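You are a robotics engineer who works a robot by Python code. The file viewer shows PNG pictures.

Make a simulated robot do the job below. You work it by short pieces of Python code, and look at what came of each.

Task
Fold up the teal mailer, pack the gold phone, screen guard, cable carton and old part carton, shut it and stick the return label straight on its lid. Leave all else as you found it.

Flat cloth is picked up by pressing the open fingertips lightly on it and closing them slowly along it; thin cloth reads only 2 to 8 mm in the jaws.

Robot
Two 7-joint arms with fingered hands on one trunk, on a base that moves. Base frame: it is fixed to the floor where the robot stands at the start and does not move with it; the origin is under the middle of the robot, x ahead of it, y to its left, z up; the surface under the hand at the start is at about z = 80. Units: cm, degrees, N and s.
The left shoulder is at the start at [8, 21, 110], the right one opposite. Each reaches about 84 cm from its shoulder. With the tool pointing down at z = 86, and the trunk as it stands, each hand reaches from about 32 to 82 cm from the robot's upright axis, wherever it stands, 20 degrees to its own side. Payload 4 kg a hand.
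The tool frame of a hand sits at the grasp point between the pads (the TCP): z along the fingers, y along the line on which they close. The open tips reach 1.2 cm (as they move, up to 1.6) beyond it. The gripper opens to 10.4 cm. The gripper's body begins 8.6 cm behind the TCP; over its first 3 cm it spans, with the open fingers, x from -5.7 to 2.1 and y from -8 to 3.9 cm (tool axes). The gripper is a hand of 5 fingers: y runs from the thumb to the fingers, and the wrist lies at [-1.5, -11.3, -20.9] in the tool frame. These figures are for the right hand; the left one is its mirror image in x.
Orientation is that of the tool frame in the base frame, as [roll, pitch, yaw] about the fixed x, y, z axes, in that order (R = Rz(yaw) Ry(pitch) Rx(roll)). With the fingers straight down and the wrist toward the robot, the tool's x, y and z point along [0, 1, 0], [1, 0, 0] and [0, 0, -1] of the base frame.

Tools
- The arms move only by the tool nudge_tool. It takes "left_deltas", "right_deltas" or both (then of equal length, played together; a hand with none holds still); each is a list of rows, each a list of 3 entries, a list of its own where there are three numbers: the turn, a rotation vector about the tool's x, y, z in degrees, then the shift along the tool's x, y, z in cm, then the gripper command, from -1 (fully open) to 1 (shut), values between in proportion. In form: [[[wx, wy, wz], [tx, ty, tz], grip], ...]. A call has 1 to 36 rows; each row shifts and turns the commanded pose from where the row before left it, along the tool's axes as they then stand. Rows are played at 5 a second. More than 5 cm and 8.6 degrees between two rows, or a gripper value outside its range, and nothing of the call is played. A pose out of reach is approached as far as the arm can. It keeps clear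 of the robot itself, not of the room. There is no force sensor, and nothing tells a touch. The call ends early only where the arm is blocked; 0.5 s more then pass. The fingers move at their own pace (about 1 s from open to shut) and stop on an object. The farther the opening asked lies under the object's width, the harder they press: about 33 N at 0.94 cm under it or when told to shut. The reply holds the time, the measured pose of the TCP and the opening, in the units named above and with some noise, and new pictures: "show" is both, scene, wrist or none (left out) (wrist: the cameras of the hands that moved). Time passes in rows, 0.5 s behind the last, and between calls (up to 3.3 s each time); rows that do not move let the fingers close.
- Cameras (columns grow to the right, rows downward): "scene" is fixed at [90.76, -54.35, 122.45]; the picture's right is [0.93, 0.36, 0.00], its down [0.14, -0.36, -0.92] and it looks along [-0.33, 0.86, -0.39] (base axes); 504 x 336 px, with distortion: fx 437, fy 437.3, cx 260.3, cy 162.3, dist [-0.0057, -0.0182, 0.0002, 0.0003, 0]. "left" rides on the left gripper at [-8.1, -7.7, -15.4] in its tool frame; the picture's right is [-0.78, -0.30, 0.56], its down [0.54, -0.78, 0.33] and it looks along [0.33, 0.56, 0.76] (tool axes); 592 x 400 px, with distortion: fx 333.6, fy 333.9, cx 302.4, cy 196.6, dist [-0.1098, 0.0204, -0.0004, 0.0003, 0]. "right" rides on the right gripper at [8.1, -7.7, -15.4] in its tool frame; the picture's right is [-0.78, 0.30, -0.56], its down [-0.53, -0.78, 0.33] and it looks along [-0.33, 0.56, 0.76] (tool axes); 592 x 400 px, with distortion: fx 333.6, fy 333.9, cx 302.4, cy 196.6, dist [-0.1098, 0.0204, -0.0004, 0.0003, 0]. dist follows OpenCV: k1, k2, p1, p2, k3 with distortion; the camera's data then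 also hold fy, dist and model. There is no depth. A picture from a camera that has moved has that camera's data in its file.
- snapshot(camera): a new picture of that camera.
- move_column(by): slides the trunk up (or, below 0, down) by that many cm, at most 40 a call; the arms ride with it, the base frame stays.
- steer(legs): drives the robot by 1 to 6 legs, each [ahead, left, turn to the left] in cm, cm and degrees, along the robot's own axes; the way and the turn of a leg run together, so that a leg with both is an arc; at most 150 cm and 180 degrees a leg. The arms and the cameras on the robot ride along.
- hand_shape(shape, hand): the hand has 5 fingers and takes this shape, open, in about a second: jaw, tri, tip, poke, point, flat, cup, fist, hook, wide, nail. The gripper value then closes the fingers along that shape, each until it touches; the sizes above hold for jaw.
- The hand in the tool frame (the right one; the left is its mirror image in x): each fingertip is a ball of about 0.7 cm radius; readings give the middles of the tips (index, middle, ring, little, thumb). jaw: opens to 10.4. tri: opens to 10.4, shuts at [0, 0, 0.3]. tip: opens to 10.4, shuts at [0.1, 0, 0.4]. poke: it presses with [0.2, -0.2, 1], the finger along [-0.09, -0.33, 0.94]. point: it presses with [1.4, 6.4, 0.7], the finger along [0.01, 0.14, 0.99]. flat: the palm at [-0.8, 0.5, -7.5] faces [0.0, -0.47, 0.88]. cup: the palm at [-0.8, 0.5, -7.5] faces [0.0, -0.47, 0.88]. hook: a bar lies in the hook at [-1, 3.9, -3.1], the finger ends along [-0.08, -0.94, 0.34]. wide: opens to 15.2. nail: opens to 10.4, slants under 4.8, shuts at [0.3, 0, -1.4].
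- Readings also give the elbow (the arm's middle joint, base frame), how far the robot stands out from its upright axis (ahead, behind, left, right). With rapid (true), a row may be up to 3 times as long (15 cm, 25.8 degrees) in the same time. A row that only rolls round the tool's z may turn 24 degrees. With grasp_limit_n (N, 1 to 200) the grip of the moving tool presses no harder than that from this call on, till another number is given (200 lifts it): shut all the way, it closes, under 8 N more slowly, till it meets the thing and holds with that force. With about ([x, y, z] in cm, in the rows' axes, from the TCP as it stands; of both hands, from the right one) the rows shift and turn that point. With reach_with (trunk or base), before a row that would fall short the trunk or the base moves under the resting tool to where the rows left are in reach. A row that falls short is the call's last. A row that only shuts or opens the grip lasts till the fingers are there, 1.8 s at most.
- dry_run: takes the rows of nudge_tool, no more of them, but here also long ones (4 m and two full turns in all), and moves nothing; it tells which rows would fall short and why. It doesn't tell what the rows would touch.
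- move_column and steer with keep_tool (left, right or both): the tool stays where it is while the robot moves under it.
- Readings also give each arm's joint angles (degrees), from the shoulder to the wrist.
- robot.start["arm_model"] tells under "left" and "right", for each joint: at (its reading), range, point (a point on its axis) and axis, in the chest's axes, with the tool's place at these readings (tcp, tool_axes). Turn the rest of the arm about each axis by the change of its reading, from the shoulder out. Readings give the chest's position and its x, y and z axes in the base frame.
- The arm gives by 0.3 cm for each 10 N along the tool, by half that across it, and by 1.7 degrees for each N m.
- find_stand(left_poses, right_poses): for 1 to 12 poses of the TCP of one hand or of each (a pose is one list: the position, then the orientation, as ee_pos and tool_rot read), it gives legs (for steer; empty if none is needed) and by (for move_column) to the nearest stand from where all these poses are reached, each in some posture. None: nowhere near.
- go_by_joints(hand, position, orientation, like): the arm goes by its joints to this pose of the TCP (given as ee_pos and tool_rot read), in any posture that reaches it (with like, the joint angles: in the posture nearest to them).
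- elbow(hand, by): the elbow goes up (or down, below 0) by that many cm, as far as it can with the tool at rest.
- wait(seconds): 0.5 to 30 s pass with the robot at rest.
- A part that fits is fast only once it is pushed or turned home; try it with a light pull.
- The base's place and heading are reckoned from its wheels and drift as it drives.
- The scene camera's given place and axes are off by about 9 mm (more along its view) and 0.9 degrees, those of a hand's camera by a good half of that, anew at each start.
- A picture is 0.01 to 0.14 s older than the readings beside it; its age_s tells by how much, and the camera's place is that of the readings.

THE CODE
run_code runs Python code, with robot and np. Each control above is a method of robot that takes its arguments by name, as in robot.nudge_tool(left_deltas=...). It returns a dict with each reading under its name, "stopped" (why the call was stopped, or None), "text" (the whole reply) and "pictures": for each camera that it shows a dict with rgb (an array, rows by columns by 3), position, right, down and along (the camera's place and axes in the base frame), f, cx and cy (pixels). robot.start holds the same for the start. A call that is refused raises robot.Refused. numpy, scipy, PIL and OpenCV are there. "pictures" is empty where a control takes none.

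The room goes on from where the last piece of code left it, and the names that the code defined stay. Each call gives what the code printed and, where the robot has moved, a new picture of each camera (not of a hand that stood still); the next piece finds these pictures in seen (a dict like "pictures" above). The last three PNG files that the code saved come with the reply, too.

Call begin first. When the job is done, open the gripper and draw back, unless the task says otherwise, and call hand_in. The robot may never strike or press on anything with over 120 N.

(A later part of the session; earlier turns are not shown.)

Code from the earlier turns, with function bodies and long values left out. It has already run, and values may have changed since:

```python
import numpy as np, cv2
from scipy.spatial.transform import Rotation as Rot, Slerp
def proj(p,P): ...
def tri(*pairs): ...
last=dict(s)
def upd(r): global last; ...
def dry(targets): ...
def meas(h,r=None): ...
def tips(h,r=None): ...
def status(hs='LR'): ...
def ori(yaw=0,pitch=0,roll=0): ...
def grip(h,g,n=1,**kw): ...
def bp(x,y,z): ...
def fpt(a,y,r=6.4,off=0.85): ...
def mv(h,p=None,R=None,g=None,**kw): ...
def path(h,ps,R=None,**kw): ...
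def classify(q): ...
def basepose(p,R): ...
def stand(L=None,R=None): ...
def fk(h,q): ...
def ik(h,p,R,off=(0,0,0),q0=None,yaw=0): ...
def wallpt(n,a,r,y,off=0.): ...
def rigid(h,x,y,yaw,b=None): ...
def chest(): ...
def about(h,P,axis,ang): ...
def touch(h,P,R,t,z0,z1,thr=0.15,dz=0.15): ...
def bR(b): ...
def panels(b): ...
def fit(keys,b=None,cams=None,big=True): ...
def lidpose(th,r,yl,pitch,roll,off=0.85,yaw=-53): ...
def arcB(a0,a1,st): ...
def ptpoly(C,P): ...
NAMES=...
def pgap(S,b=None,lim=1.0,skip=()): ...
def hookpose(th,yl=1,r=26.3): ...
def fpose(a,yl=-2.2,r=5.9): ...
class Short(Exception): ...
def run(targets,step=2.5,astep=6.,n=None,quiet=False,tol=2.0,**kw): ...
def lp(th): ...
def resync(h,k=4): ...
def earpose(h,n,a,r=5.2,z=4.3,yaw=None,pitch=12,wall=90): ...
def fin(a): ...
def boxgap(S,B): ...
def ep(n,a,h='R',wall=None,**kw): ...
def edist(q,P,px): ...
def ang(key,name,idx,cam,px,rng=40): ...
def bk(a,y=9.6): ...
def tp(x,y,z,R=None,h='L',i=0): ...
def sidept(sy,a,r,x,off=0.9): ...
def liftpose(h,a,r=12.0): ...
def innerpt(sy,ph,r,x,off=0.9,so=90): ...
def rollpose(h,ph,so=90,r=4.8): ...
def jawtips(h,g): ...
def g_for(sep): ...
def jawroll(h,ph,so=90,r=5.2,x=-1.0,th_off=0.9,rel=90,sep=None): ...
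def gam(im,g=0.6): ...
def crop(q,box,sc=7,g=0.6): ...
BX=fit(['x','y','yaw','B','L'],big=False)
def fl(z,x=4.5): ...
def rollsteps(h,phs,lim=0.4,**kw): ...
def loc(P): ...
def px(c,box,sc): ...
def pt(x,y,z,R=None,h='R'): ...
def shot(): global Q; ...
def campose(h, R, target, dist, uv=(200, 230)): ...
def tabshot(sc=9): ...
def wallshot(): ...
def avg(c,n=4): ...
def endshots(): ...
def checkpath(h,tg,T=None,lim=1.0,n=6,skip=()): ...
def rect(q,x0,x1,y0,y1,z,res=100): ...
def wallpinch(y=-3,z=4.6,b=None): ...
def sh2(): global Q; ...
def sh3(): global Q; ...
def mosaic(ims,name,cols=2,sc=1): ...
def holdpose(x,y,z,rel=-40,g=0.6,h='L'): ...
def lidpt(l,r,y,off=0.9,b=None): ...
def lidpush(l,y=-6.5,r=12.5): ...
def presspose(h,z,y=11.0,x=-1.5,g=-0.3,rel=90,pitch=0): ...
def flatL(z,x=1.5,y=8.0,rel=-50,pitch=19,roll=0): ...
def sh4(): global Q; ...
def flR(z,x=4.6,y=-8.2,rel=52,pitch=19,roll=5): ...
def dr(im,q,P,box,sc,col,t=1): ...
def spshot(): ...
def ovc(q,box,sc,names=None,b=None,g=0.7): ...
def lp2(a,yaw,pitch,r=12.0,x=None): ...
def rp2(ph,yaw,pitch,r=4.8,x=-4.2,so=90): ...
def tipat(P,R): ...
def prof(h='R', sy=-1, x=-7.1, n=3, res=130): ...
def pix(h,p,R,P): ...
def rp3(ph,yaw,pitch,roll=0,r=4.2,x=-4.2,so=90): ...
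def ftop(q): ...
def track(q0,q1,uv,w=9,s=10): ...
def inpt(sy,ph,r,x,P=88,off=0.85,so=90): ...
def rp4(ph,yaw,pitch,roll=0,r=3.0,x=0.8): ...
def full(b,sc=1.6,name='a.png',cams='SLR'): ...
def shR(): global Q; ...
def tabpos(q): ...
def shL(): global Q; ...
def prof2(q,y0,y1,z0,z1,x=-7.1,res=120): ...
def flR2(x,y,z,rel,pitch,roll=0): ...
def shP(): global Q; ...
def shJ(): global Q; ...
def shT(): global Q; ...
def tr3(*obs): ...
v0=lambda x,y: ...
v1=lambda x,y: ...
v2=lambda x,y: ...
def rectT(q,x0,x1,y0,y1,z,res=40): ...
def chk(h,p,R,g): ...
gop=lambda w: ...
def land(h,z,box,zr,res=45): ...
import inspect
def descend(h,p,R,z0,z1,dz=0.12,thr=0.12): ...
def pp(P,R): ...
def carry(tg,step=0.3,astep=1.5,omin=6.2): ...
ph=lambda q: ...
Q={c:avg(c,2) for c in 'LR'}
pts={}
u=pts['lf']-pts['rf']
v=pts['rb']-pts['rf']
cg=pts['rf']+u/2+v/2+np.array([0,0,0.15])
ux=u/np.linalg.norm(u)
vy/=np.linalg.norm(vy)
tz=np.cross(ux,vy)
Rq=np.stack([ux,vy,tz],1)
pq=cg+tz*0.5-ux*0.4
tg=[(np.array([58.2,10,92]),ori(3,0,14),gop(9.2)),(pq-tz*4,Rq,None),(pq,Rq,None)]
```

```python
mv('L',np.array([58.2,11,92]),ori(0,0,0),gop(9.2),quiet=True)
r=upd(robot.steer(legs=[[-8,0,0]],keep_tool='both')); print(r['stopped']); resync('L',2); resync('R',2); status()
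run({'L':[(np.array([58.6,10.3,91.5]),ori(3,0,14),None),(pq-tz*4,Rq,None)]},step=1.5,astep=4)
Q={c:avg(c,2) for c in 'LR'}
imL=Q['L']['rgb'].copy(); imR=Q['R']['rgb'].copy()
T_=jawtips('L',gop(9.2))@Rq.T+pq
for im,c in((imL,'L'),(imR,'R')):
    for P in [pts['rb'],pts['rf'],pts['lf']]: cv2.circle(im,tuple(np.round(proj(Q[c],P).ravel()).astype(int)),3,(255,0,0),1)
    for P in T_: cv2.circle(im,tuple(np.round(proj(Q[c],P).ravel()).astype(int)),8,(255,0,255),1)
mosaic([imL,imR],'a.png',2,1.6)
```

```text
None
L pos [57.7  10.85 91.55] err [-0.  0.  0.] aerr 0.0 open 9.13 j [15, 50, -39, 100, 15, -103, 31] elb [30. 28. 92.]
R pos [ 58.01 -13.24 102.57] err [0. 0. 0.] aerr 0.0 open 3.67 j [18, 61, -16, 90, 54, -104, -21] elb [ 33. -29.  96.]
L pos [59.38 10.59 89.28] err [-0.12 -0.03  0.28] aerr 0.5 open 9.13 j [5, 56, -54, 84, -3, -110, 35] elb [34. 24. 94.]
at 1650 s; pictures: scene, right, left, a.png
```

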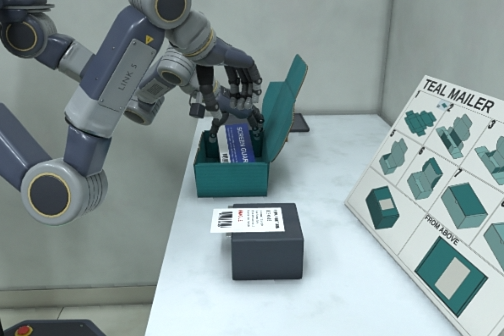

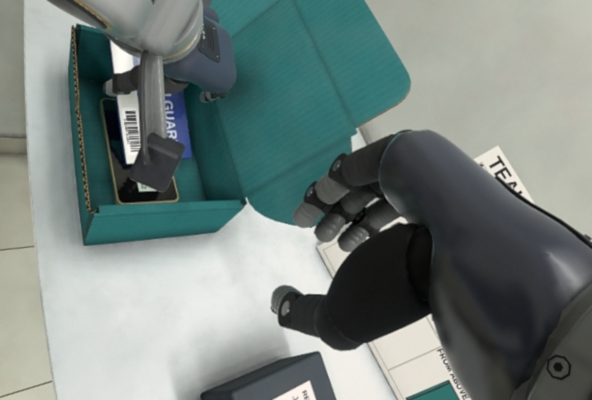

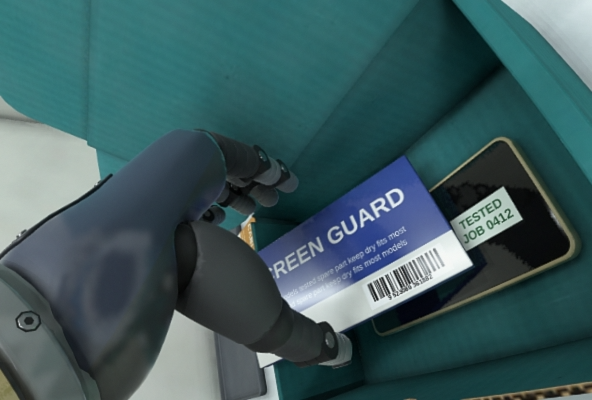

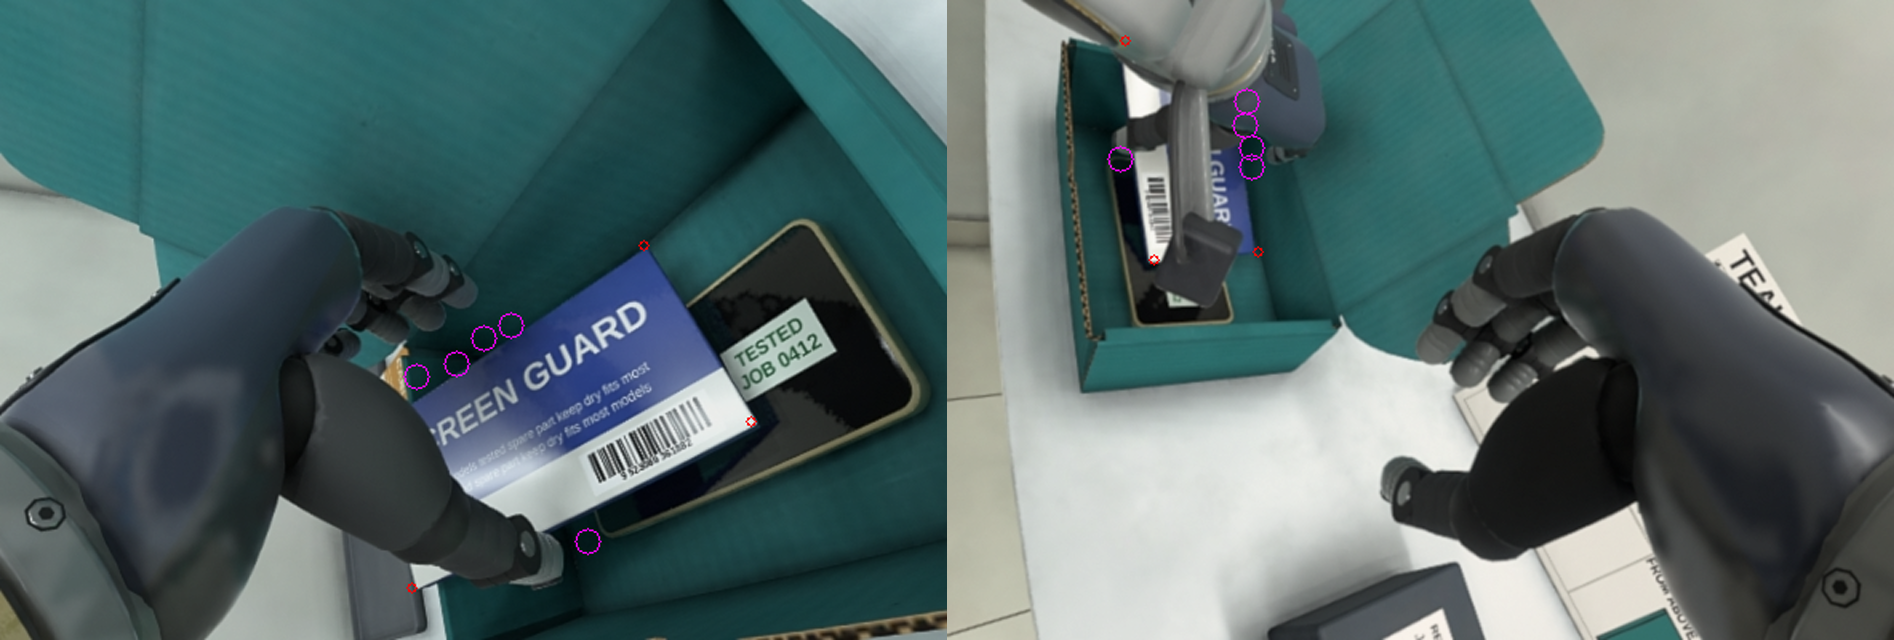

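```python
pq2=pq+np.array([-0.15,0,-0.15])
mv('L',pq2,Rq,step=0.5)
q0=avg('L',2)
grip('L',1,n=7,grasp_limit_n=9); status('L'); print(np.round(tips('L'),2))
q1=avg('L',2)
mosaic([q0['rgb'],q1['rgb']],'a.png',2,1.6)
```

```text
L pos [59.25 12.6  85.39] err [-0.04  0.12  0.07] aerr 0.5 open 9.13 j [10, 52, -57, 86, -5, -106, 36] elb [32. 26. 92.]
L pos [59.25 12.59 85.4 ] err [-0.04  0.11  0.08] aerr 0.5 open 7.93 j [10, 52, -57, 86, -5, -106, 36] elb [32. 26. 92.]
[[63.84 12.82 84.97]
 [63.8  14.27 85.77]
 [63.63 15.55 86.83]
 [63.15 16.22 88.64]
 [54.62 12.3  85.01]]
at 1654 s; pictures: scene, left, a.png
```

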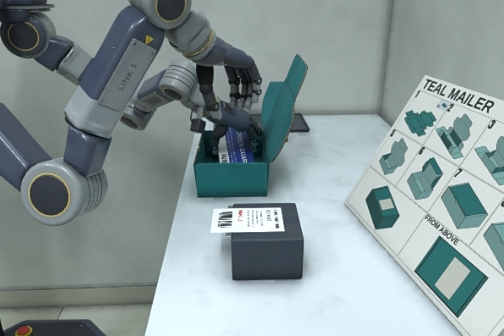

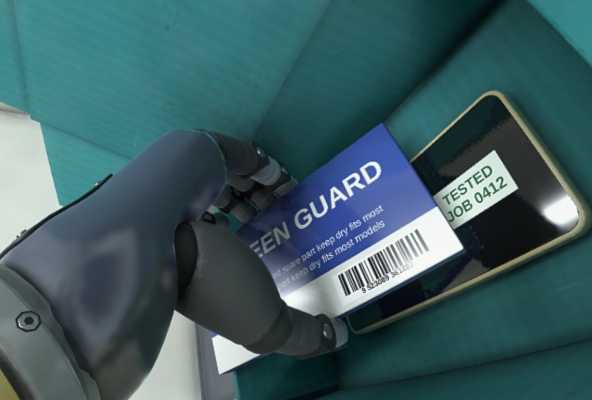

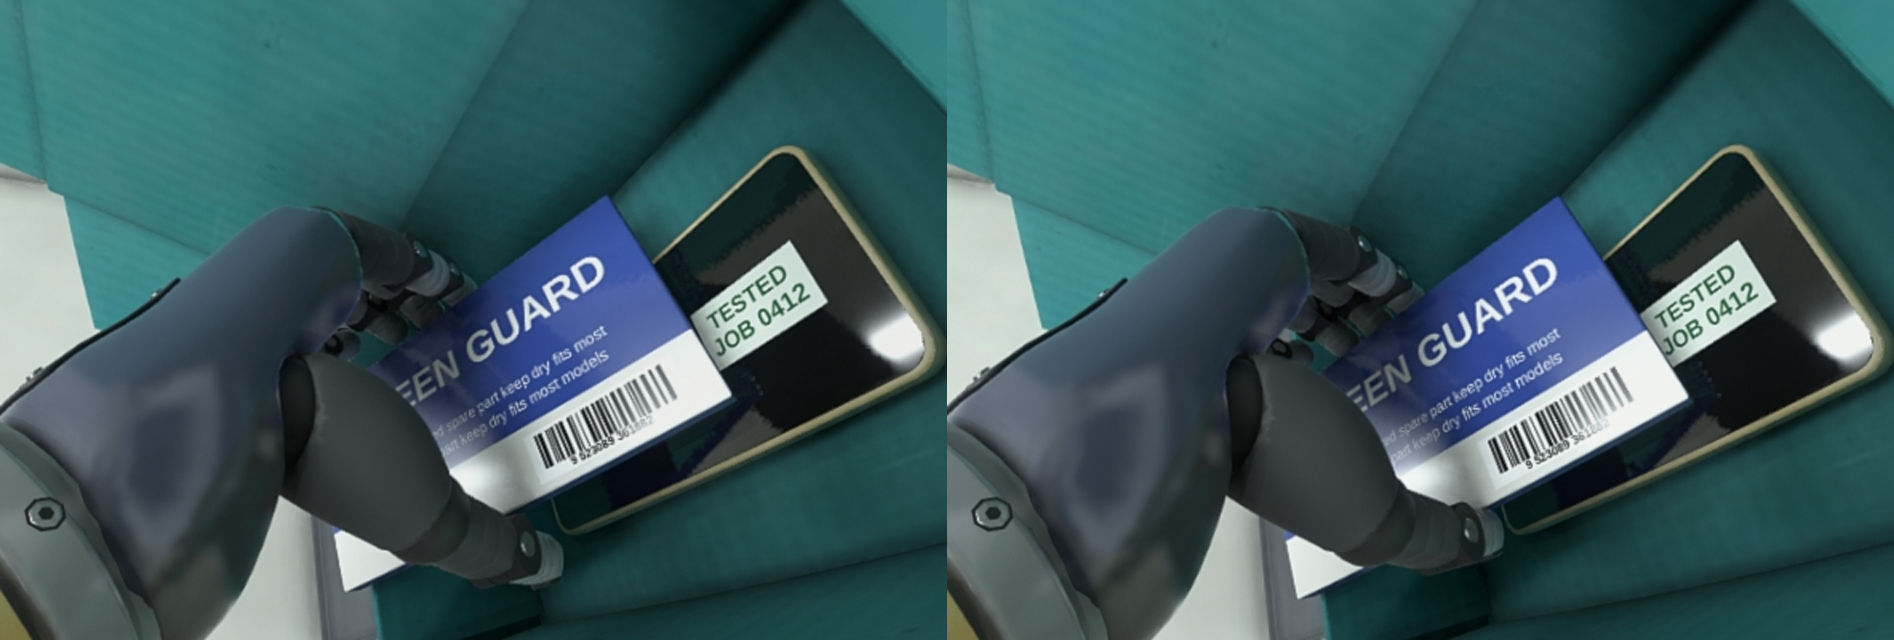

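```python
Rf=ori(BX['yaw'],0,0)
from scipy.spatial.transform import Slerp
sl=Slerp([0,1],Rot.from_matrix([Rq,Rf]))
pf=bp(0.05,-0.4,0)
tg=[(pq2+[0,-0.2,0.5],Rq,None),(np.array([59.2,10,85.9]),Rq,None)]
for t in (0.25,0.5,0.75,1):
    tg.append((np.array([59.2+(pf[0]-59.2)*t,10+(pf[1]-10)*t,82.4+7.7*np.sin(np.radians(28*(1-t)))]),sl(t).as_matrix(),None))
run({'L':tg},step=0.6,astep=3)
for z in (82.1,81.85,81.65,81.5):
    p=pf.copy(); p[2]=z
    mv('L',p,Rf,step=0.25,quiet=True); print(z,np.round(meas('L')[0]-p,2),last['left_opening'])
    if meas('L')[0][2]>z+0.05: break
Q={c:avg(c,2) for c in 'LR'}
mosaic([Q['L']['rgb'],Q['R']['rgb']],'a.png',2,1.6)
```

```text
L pos [58.72  7.85 82.58] err [-0.01 -0.01  0.18] aerr 0.4 open 7.99 j [16, 40, -47, 93, 9, -88, 35] elb [27. 27. 88.]
82.1 [-0.01  0.12  0.16] 7.99
at 1658 s; pictures: scene, left, a.png
```

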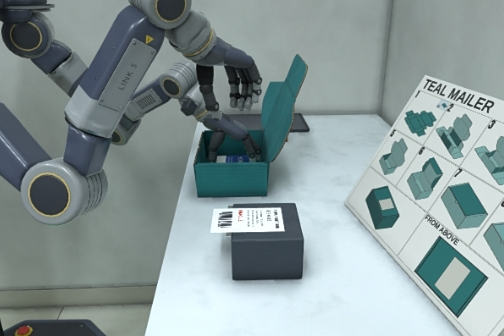

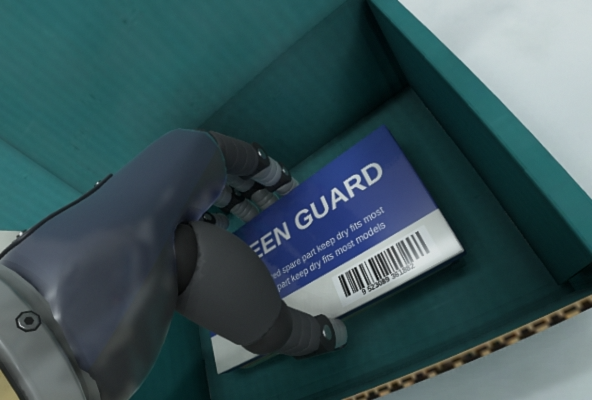

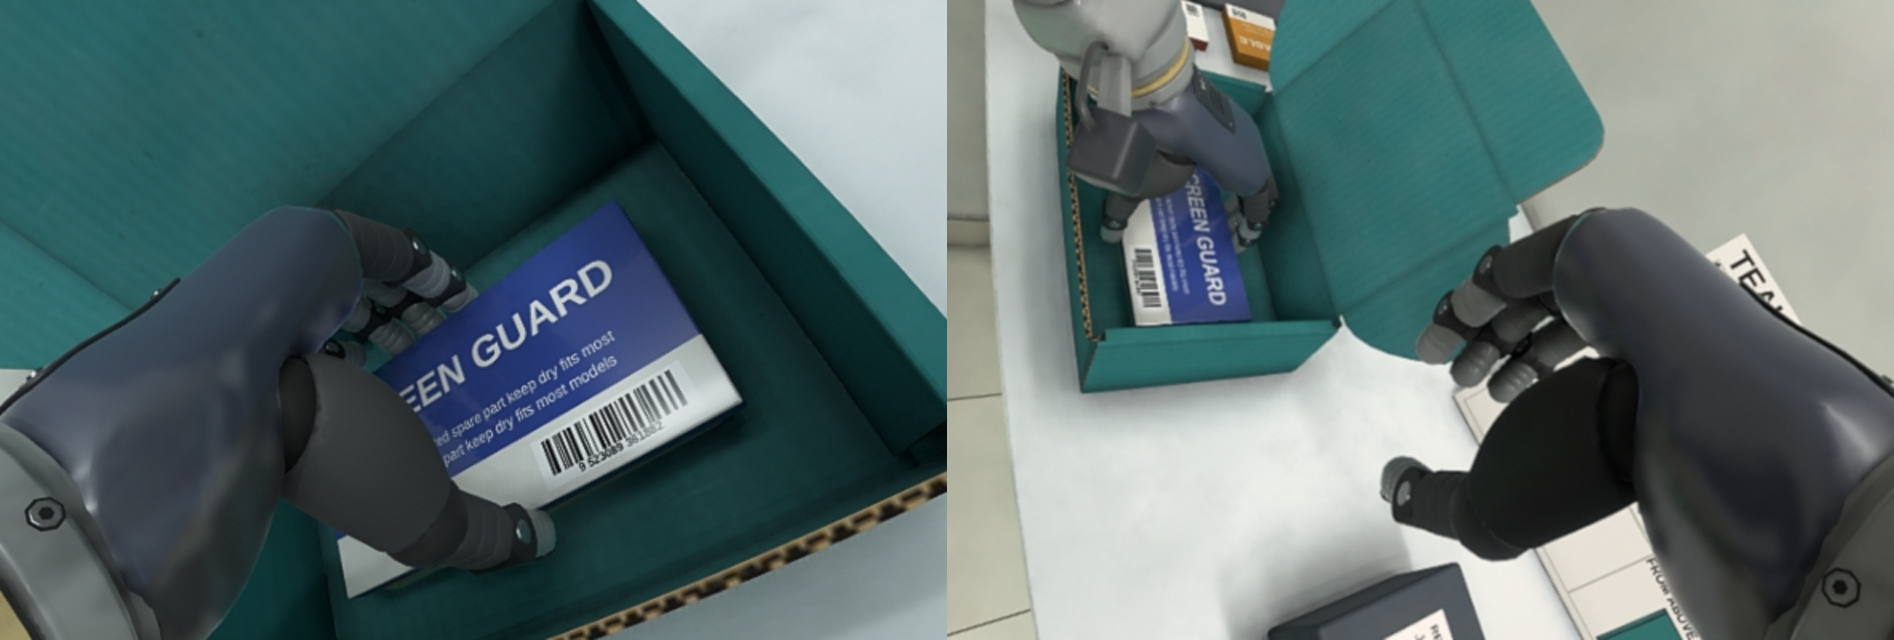

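```python
for z in (81.85,81.6):
    p=pf.copy(); p[2]=z
    mv('L',p,Rf,step=0.25,quiet=True); print(z,np.round(meas('L')[0]-p,2),last['left_opening'])
grip('L',gop(9.0),n=4)
mv('L',bp(0.05,-0.4,10),Rf,step=1,quiet=True)
a=land('L',0,(46,72,-8,24),82.3,20)
R0=ori(0,0,-3)
tg=[(np.array([57.5,24,91.5]),R0,gop(7.4)),(np.array([62,36,88]),R0,None),(np.array([72.2,35.7,86]),R0,None),(np.array([72.2,35.5,83.5]),R0,None)]
checkpath('L',tg,lim=1.5); print(dry({'L':tg})[:100])
run({'L':tg})
b=land('L',0,(54,80,26,44),81.7,30); print(np.round(tips('L'),2))
mosaic([a,b],'a.png',2,1.3)
```

```text
81.85 [-0.01  0.09  0.1 ] 7.94
81.6 [-0.01  0.06  0.26] 7.96
{} minz 89.3 disp 26.7 tray 14.7 other 11.6 (0.0, [35, 46, -33, 100, 27, -99, 14], [27.0, 33.0, 90.0], [46.0, 27.0, 112.0])
{} minz 86.8 disp 40.8 tray 3.7 other 26.0 (0.0, [43, 49, -28, 80, 33, -86, -5], [26.0, 36.0, 91.0], [51.0, 39.0, 109.0])
{} minz 84.8 disp 47.9 tray 2.4 other 34.5 (0.0, [31, 63, -28, 49, 34, -70, -8], [33.0, 35.0, 96.0], [61.0, 38.0, 107.0])
{} minz 82.3 disp 47.1 tray 0.7 other 34.8 (0.0, [31, 60, -28, 48, 34, -67, -9], [32.0, 34.0, 96.0], [61.0, 38.0, 104.0])
every row is in reach
left fingertips at the last pose, as now bent (base frame): [[55.9, 63.9, 83.3
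L pos [71.97 35.62 83.54] err [-0.23  0.12  0.04] aerr 0.1 open 7.48 j [32, 60, -29, 51, 34, -68, -8] elb [30. 35. 95.]
[[76.38 34.95 83.16]
 [76.38 36.66 83.13]
 [76.55 38.38 83.35]
 [76.56 39.98 84.72]
 [67.43 35.65 83.22]]
at 1668 s; pictures: scene, left, a.png
```

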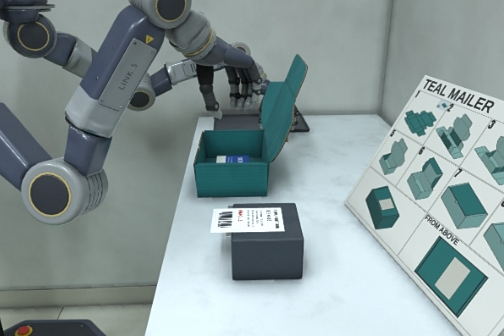

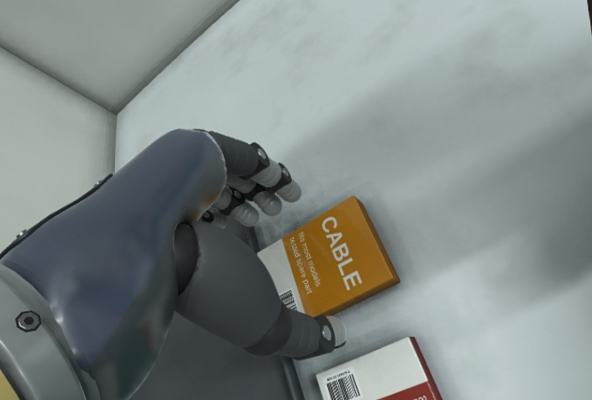

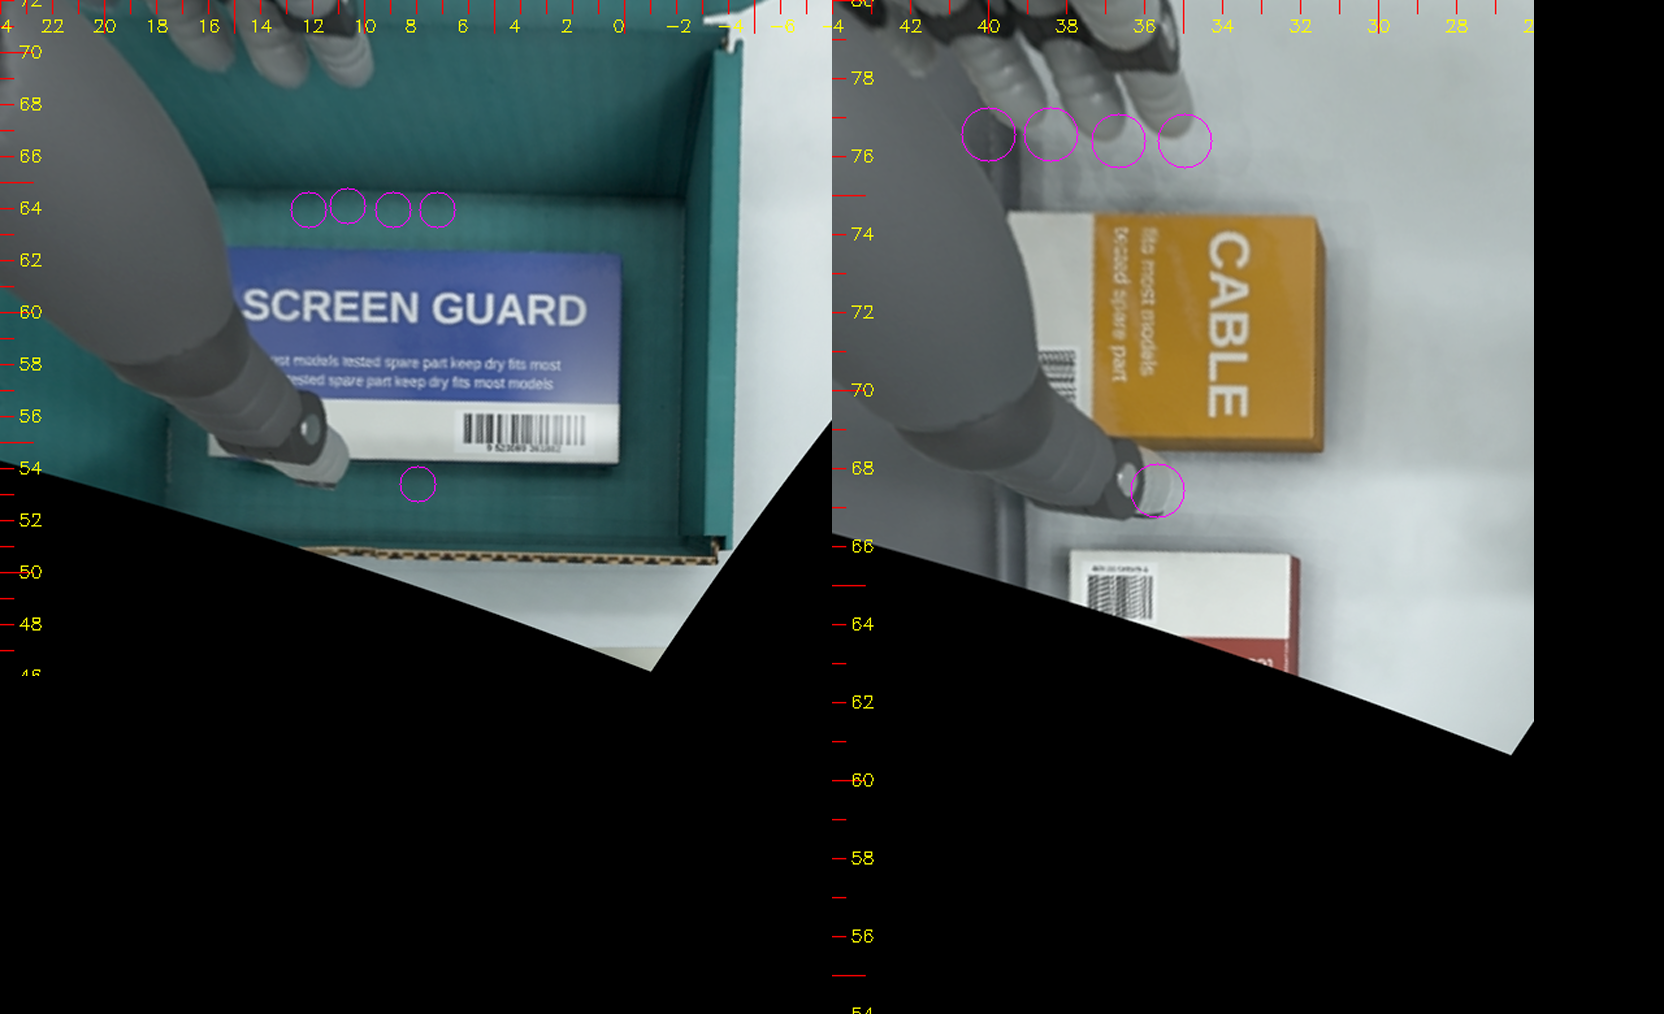

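```python
mv('L',np.array([71.85,35.0,81.3]),R0,step=0.5); z0=meas('L')[0][2]
grip('L',1,n=6,grasp_limit_n=10); status('L')
Rb=ori(BX['yaw'],0,-3)
ok=carry([((71.5,35.5,83.6),R0),((60,33,84),R0),((58,27,90.3),Rb),((58.2,14,90.3),Rb),((58.5,4.7,90.3),Rb),((58.5,4.7,85),Rb)],step=1.0,omin=4.3)
if ok:
  for z in (84.2,83.9,83.65,83.4,83.2):
    p=np.array([58.5,4.7,z])
    mv('L',p,Rb,step=0.3,quiet=True); print(z,np.round(meas('L')[0]-p,2),last['left_opening'])
    if meas('L')[0][2]>z+0.24: break
Q={c:avg(c,2) for c in 'LR'}
mosaic([Q['L']['rgb'],Q['R']['rgb']],'a.png',2,1.6)
```

```text
L pos [71.87 35.   81.39] err [ 0.02 -0.    0.09] aerr 0.2 open 7.48 j [32, 58, -29, 51, 33, -66, -8] elb [29. 34. 94.]
L pos [71.87 35.   81.38] err [ 0.02 -0.    0.08] aerr 0.2 open 5.14 j [32, 58, -29, 51, 33, -66, -8] elb [29. 34. 94.]
[71.36 35.49 83.72] 5.12 
[60.05 33.03 84.11] 5.12 
[57.98 27.02 90.37] 5.12 
[58.05 14.16 90.32] 5.18 
[58.44  4.59 90.36] 5.17 
[58.4   4.75 85.08] 5.21 
84.2 [ 0.01 -0.04  0.06] 5.21
83.9 [ 0.02 -0.09 -0.01] 5.21
83.65 [-0.02 -0.01  0.11] 5.21
83.4 [ 0.04 -0.03  0.14] 5.21
83.2 [0.03 0.01 0.29] 5.21
at 1689 s; pictures: scene, left, a.png
```

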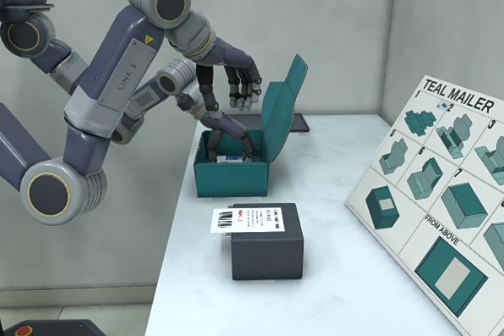

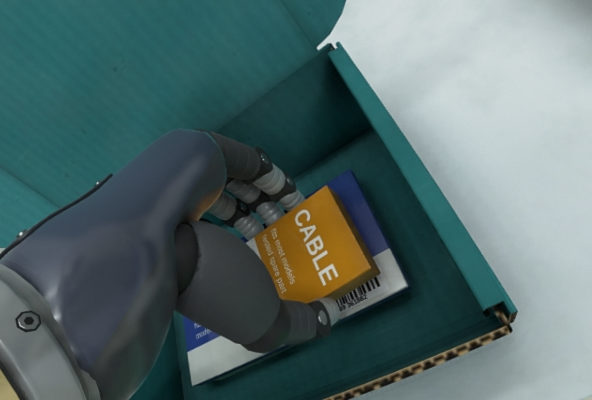

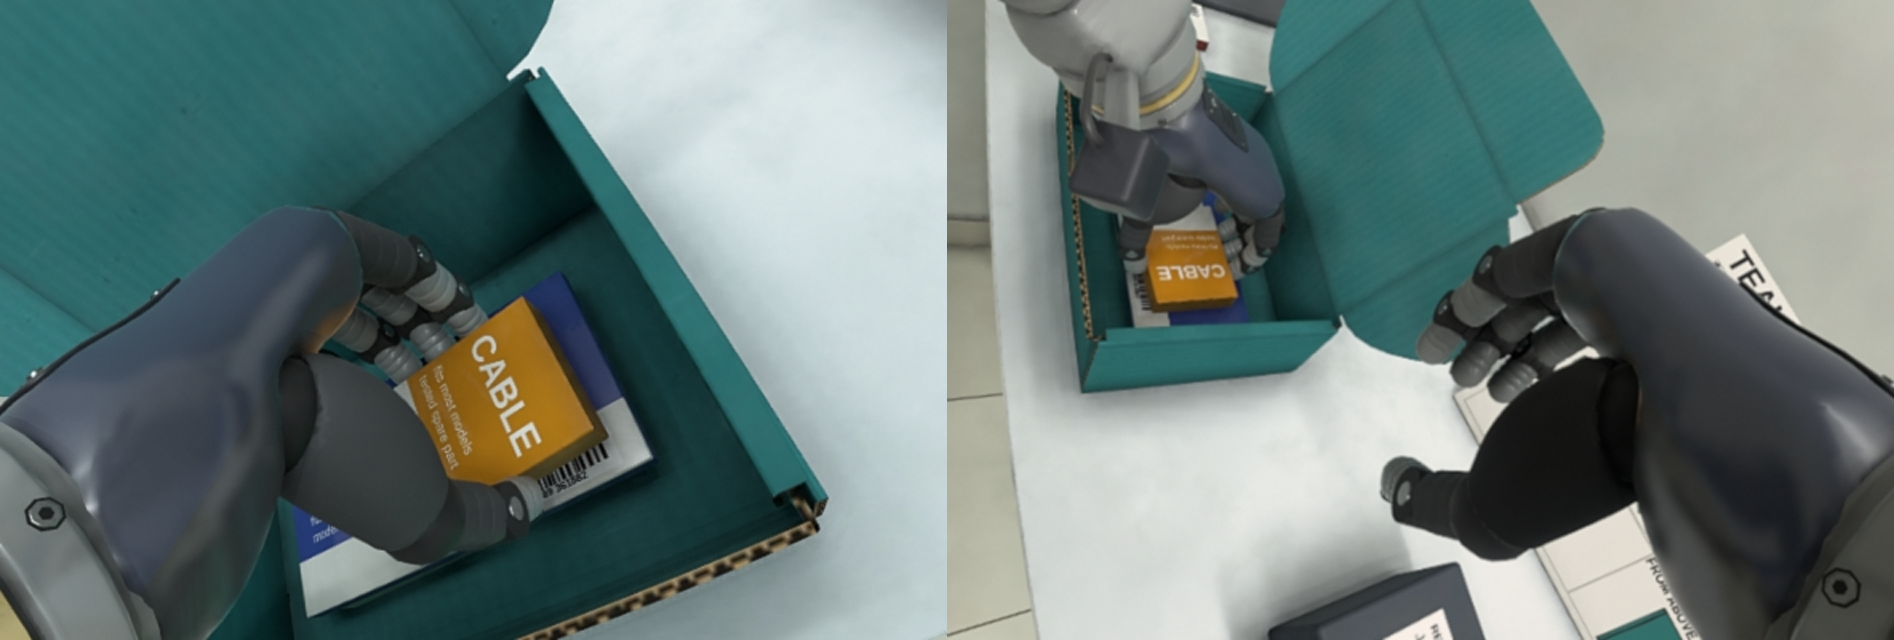

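```python
mv('L',np.array([58.5,4.7,83.45]),Rb,quiet=True)
grip('L',gop(7.0),n=4)
mv('L',np.array([58.5,4.7,90.5]),Rb,step=1,quiet=True)
a=land('L',0,(46,72,-8,24),84.0,20)
run({'L':[(np.array([58,24,91.5]),R0,gop(9.2)),(np.array([61.8,34.5,88]),R0,None),(np.array([61.9,34.6,83.2]),R0,None)]})
b=land('L',0,(52,72,26,44),81.5,32); print(np.round(tips('L'),2))
mosaic([a,b],'a.png',2,1.3)
```

```text
L pos [61.84 34.63 83.23] err [-0.06  0.03  0.03] aerr 0.1 open 9.19 j [44, 43, -32, 82, 31, -80, -5] elb [22. 35. 89.]
[[67.12 33.94 82.86]
 [67.07 35.77 82.78]
 [67.13 37.32 83.15]
 [67.19 39.04 84.65]
 [56.45 34.61 82.92]]
at 1697 s; pictures: scene, left, a.png
```

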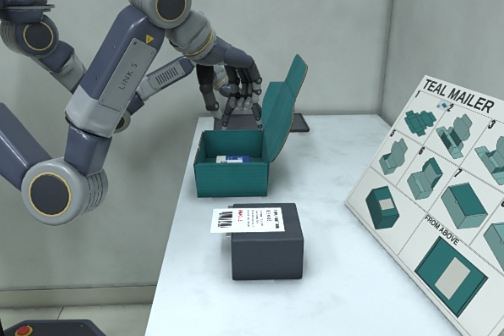

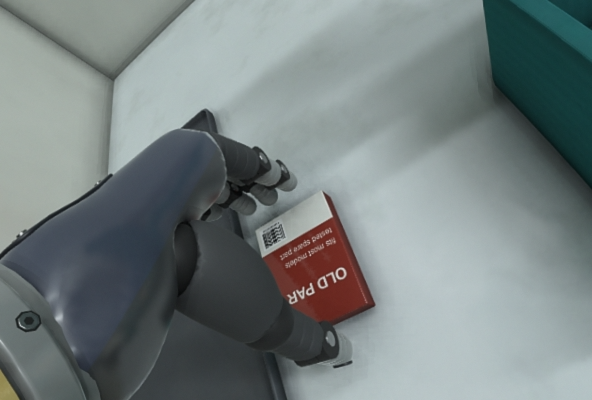

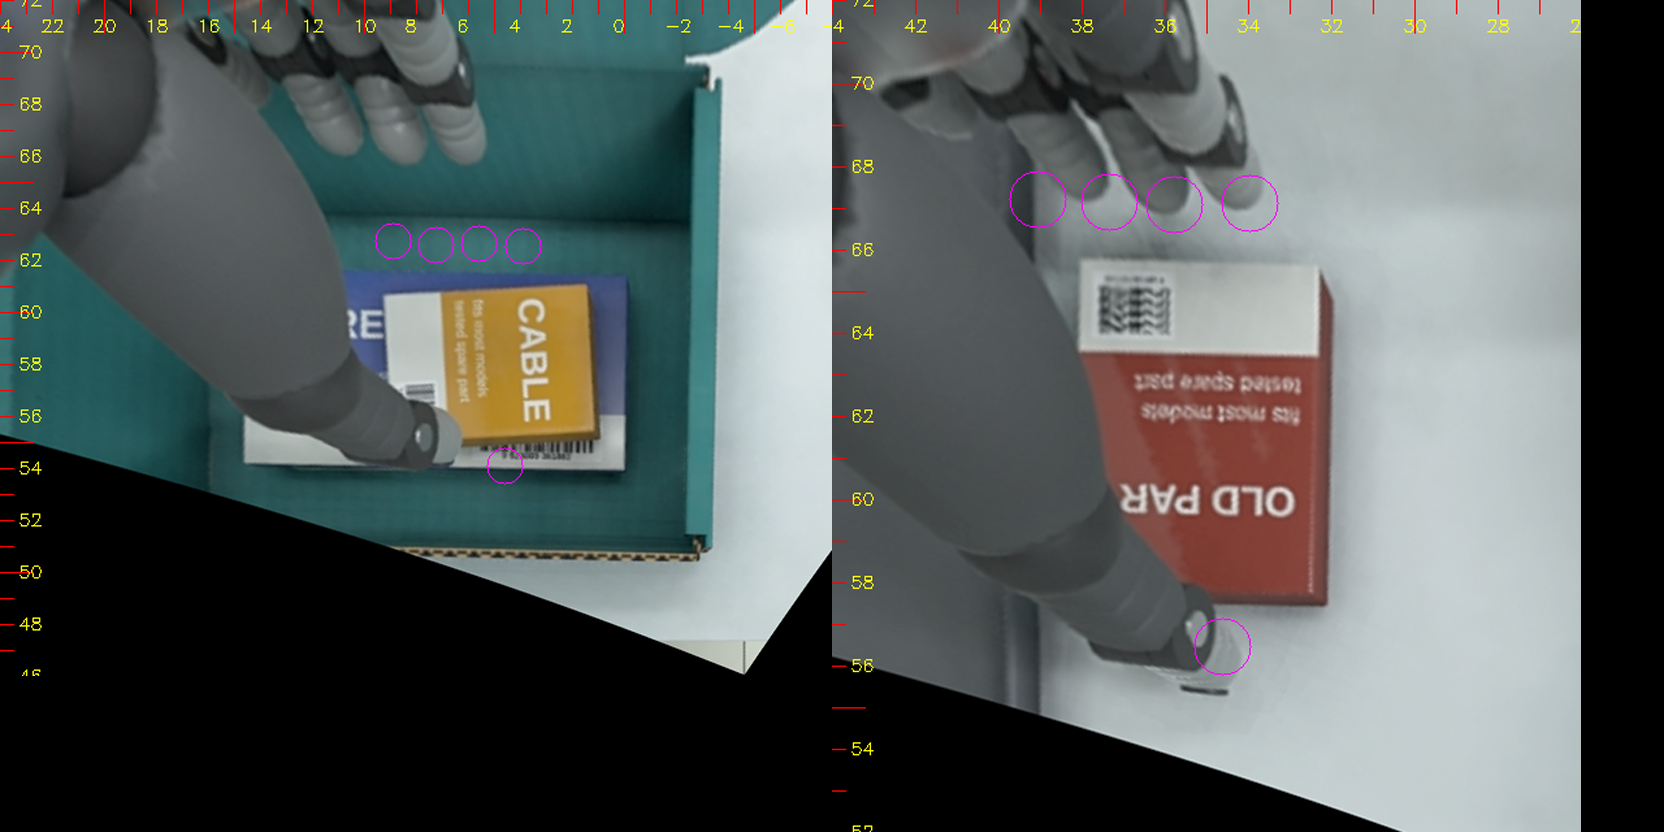

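```python
mv('L',np.array([61.8,34.8,81.15]),R0,step=0.5); z0=meas('L')[0][2]
grip('L',1,n=6,grasp_limit_n=10); status('L')
ok=carry([((61,34,82.5),R0),((58.2,25,84),R0),((58,25,90.1),Rb),((58.4,12.2,90.1),Rb),((58.5,12.2,85),Rb)],step=1.0,omin=6.6)
if ok:
  for z in (83.9,83.6,83.35,83.15,83.0):
    p=np.array([58.5,12.2,z])
    mv('L',p,Rb,step=0.3,quiet=True); print(z,np.round(meas('L')[0]-p,2),last['left_opening'])
    if meas('L')[0][2]>z+0.24: break
Q={c:avg(c,2) for c in 'LR'}
mosaic([Q['L']['rgb'],Q['R']['rgb']],'a.png',2,1.6)
```

```text
L pos [61.72 34.94 81.15] err [-0.08  0.14  0.  ] aerr 0.1 open 9.16 j [44, 41, -32, 80, 30, -78, -6] elb [22. 35. 88.]
L pos [61.7  34.91 81.14] err [-0.1   0.11 -0.01] aerr 0.3 open 7.84 j [44, 41, -32, 81, 30, -78, -6] elb [22. 34. 88.]
[60.84 33.91 82.34] 7.86 
[58.13 24.86 83.96] 7.82 
[57.94 24.96 90.02] 7.73 
[58.3  12.2  90.03] 7.73 
[58.52 12.17 84.9 ] 7.68 
83.9 [-0.01 -0.14  0.1 ] 7.68
83.6 [-0.04 -0.2  -0.05] 7.68
83.35 [ 0.02 -0.16 -0.02] 7.68
83.15 [ 0.08 -0.1   0.17] 7.69
83.0 [ 0.08 -0.09  0.29] 7.64
at 1713 s; pictures: scene, left, a.png
```

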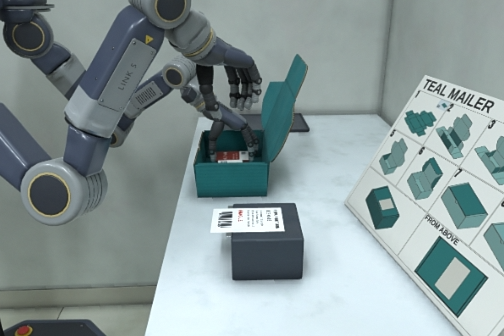

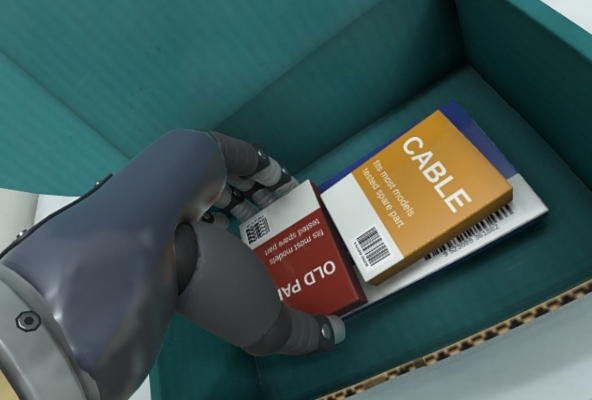

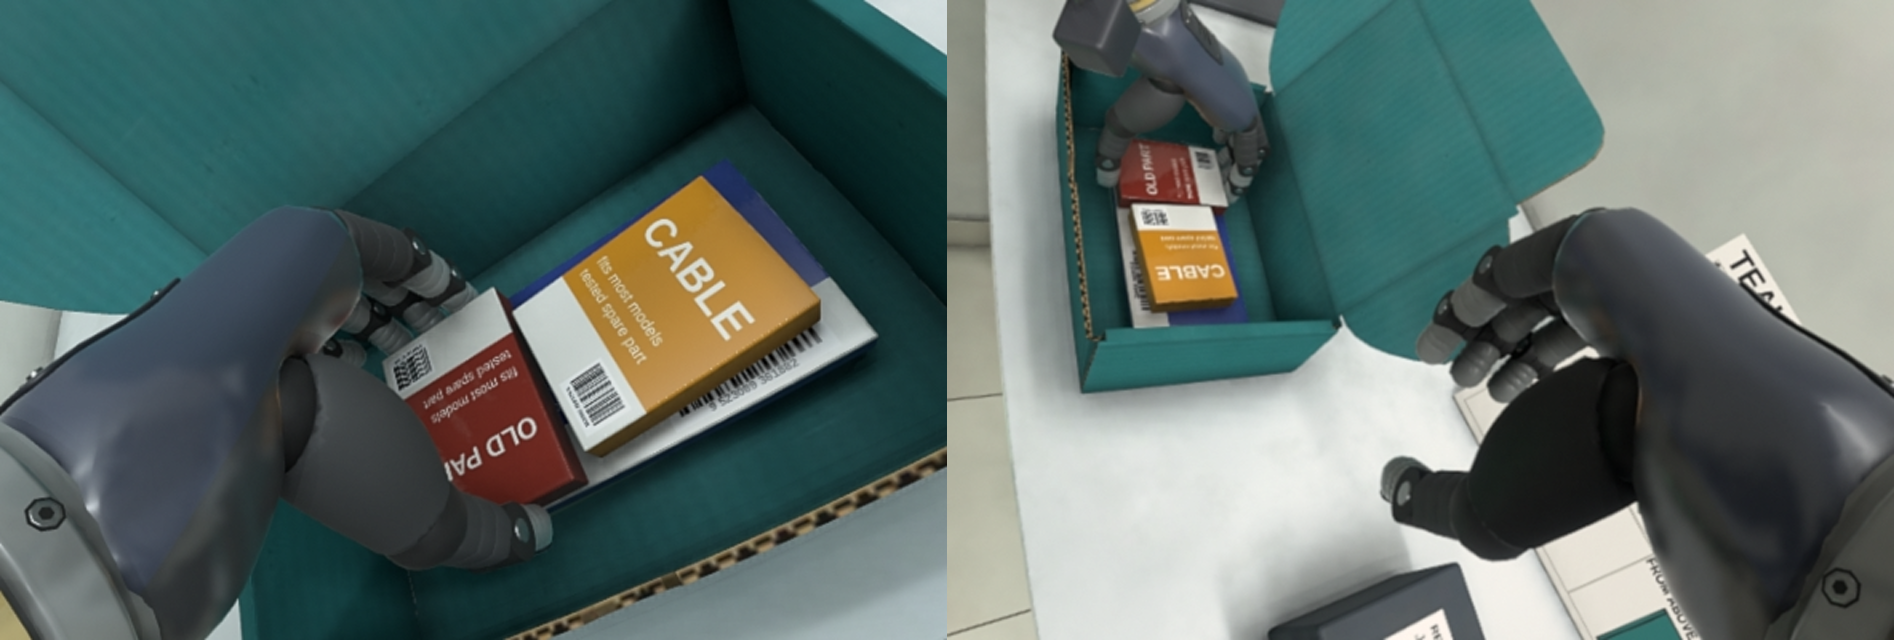

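```python
mv('L',np.array([58.5,12.2,83.3]),Rb,quiet=True)
grip('L',gop(9.0),n=4)
mv('L',np.array([58.5,12.2,91]),Rb,step=1,quiet=True)
a=land('L',0,(46,72,-8,24),83.0,24)
mv('L',np.array([56,26,95]),ori(-10,5),gop(3),quiet=True)
Q={c:avg(c,3) for c in 'SLR'}
BX=fit(['x','y','yaw','B','L','T','DL','DR'])
mosaic([a,ovc(Q['S'],BX) if False else Q['S']['rgb'],Q['L']['rgb'],Q['R']['rgb']],'a.png',2,1.3)
print(NAMES)
```

```text
fit 22682 {'x': 58.8, 'y': 8.4, 'yaw': -0.9, 'B': 84.7, 'L': -15.4, 'T': 2.9, 'DL': 24.4, 'DR': 3.9}
['cam', 'brk', 'fl1', 'fl2', 'wr', 'tb1', 'tb2', 'palm', 'palm', 'palm', 'palm', 'palm', 'palm', 'palm', 'palm', 'palm', 'ix0', 'ix1', 'ix2', 'ix3', 'ix4', 'ix5', 'md0', 'md1', 'md2', 'md3', 'md4', 'md5', 'rg0', 'rg1', 'rg2', 'rg3', 'rg4', 'rg5', 'lt0', 'lt1', 'lt2', 'lt3', 'lt4', 'lt5', 'th0', 'th1', 'th2', 'th3', 'th4', 'th5']
at 1720 s; pictures: scene, left, a.png
```

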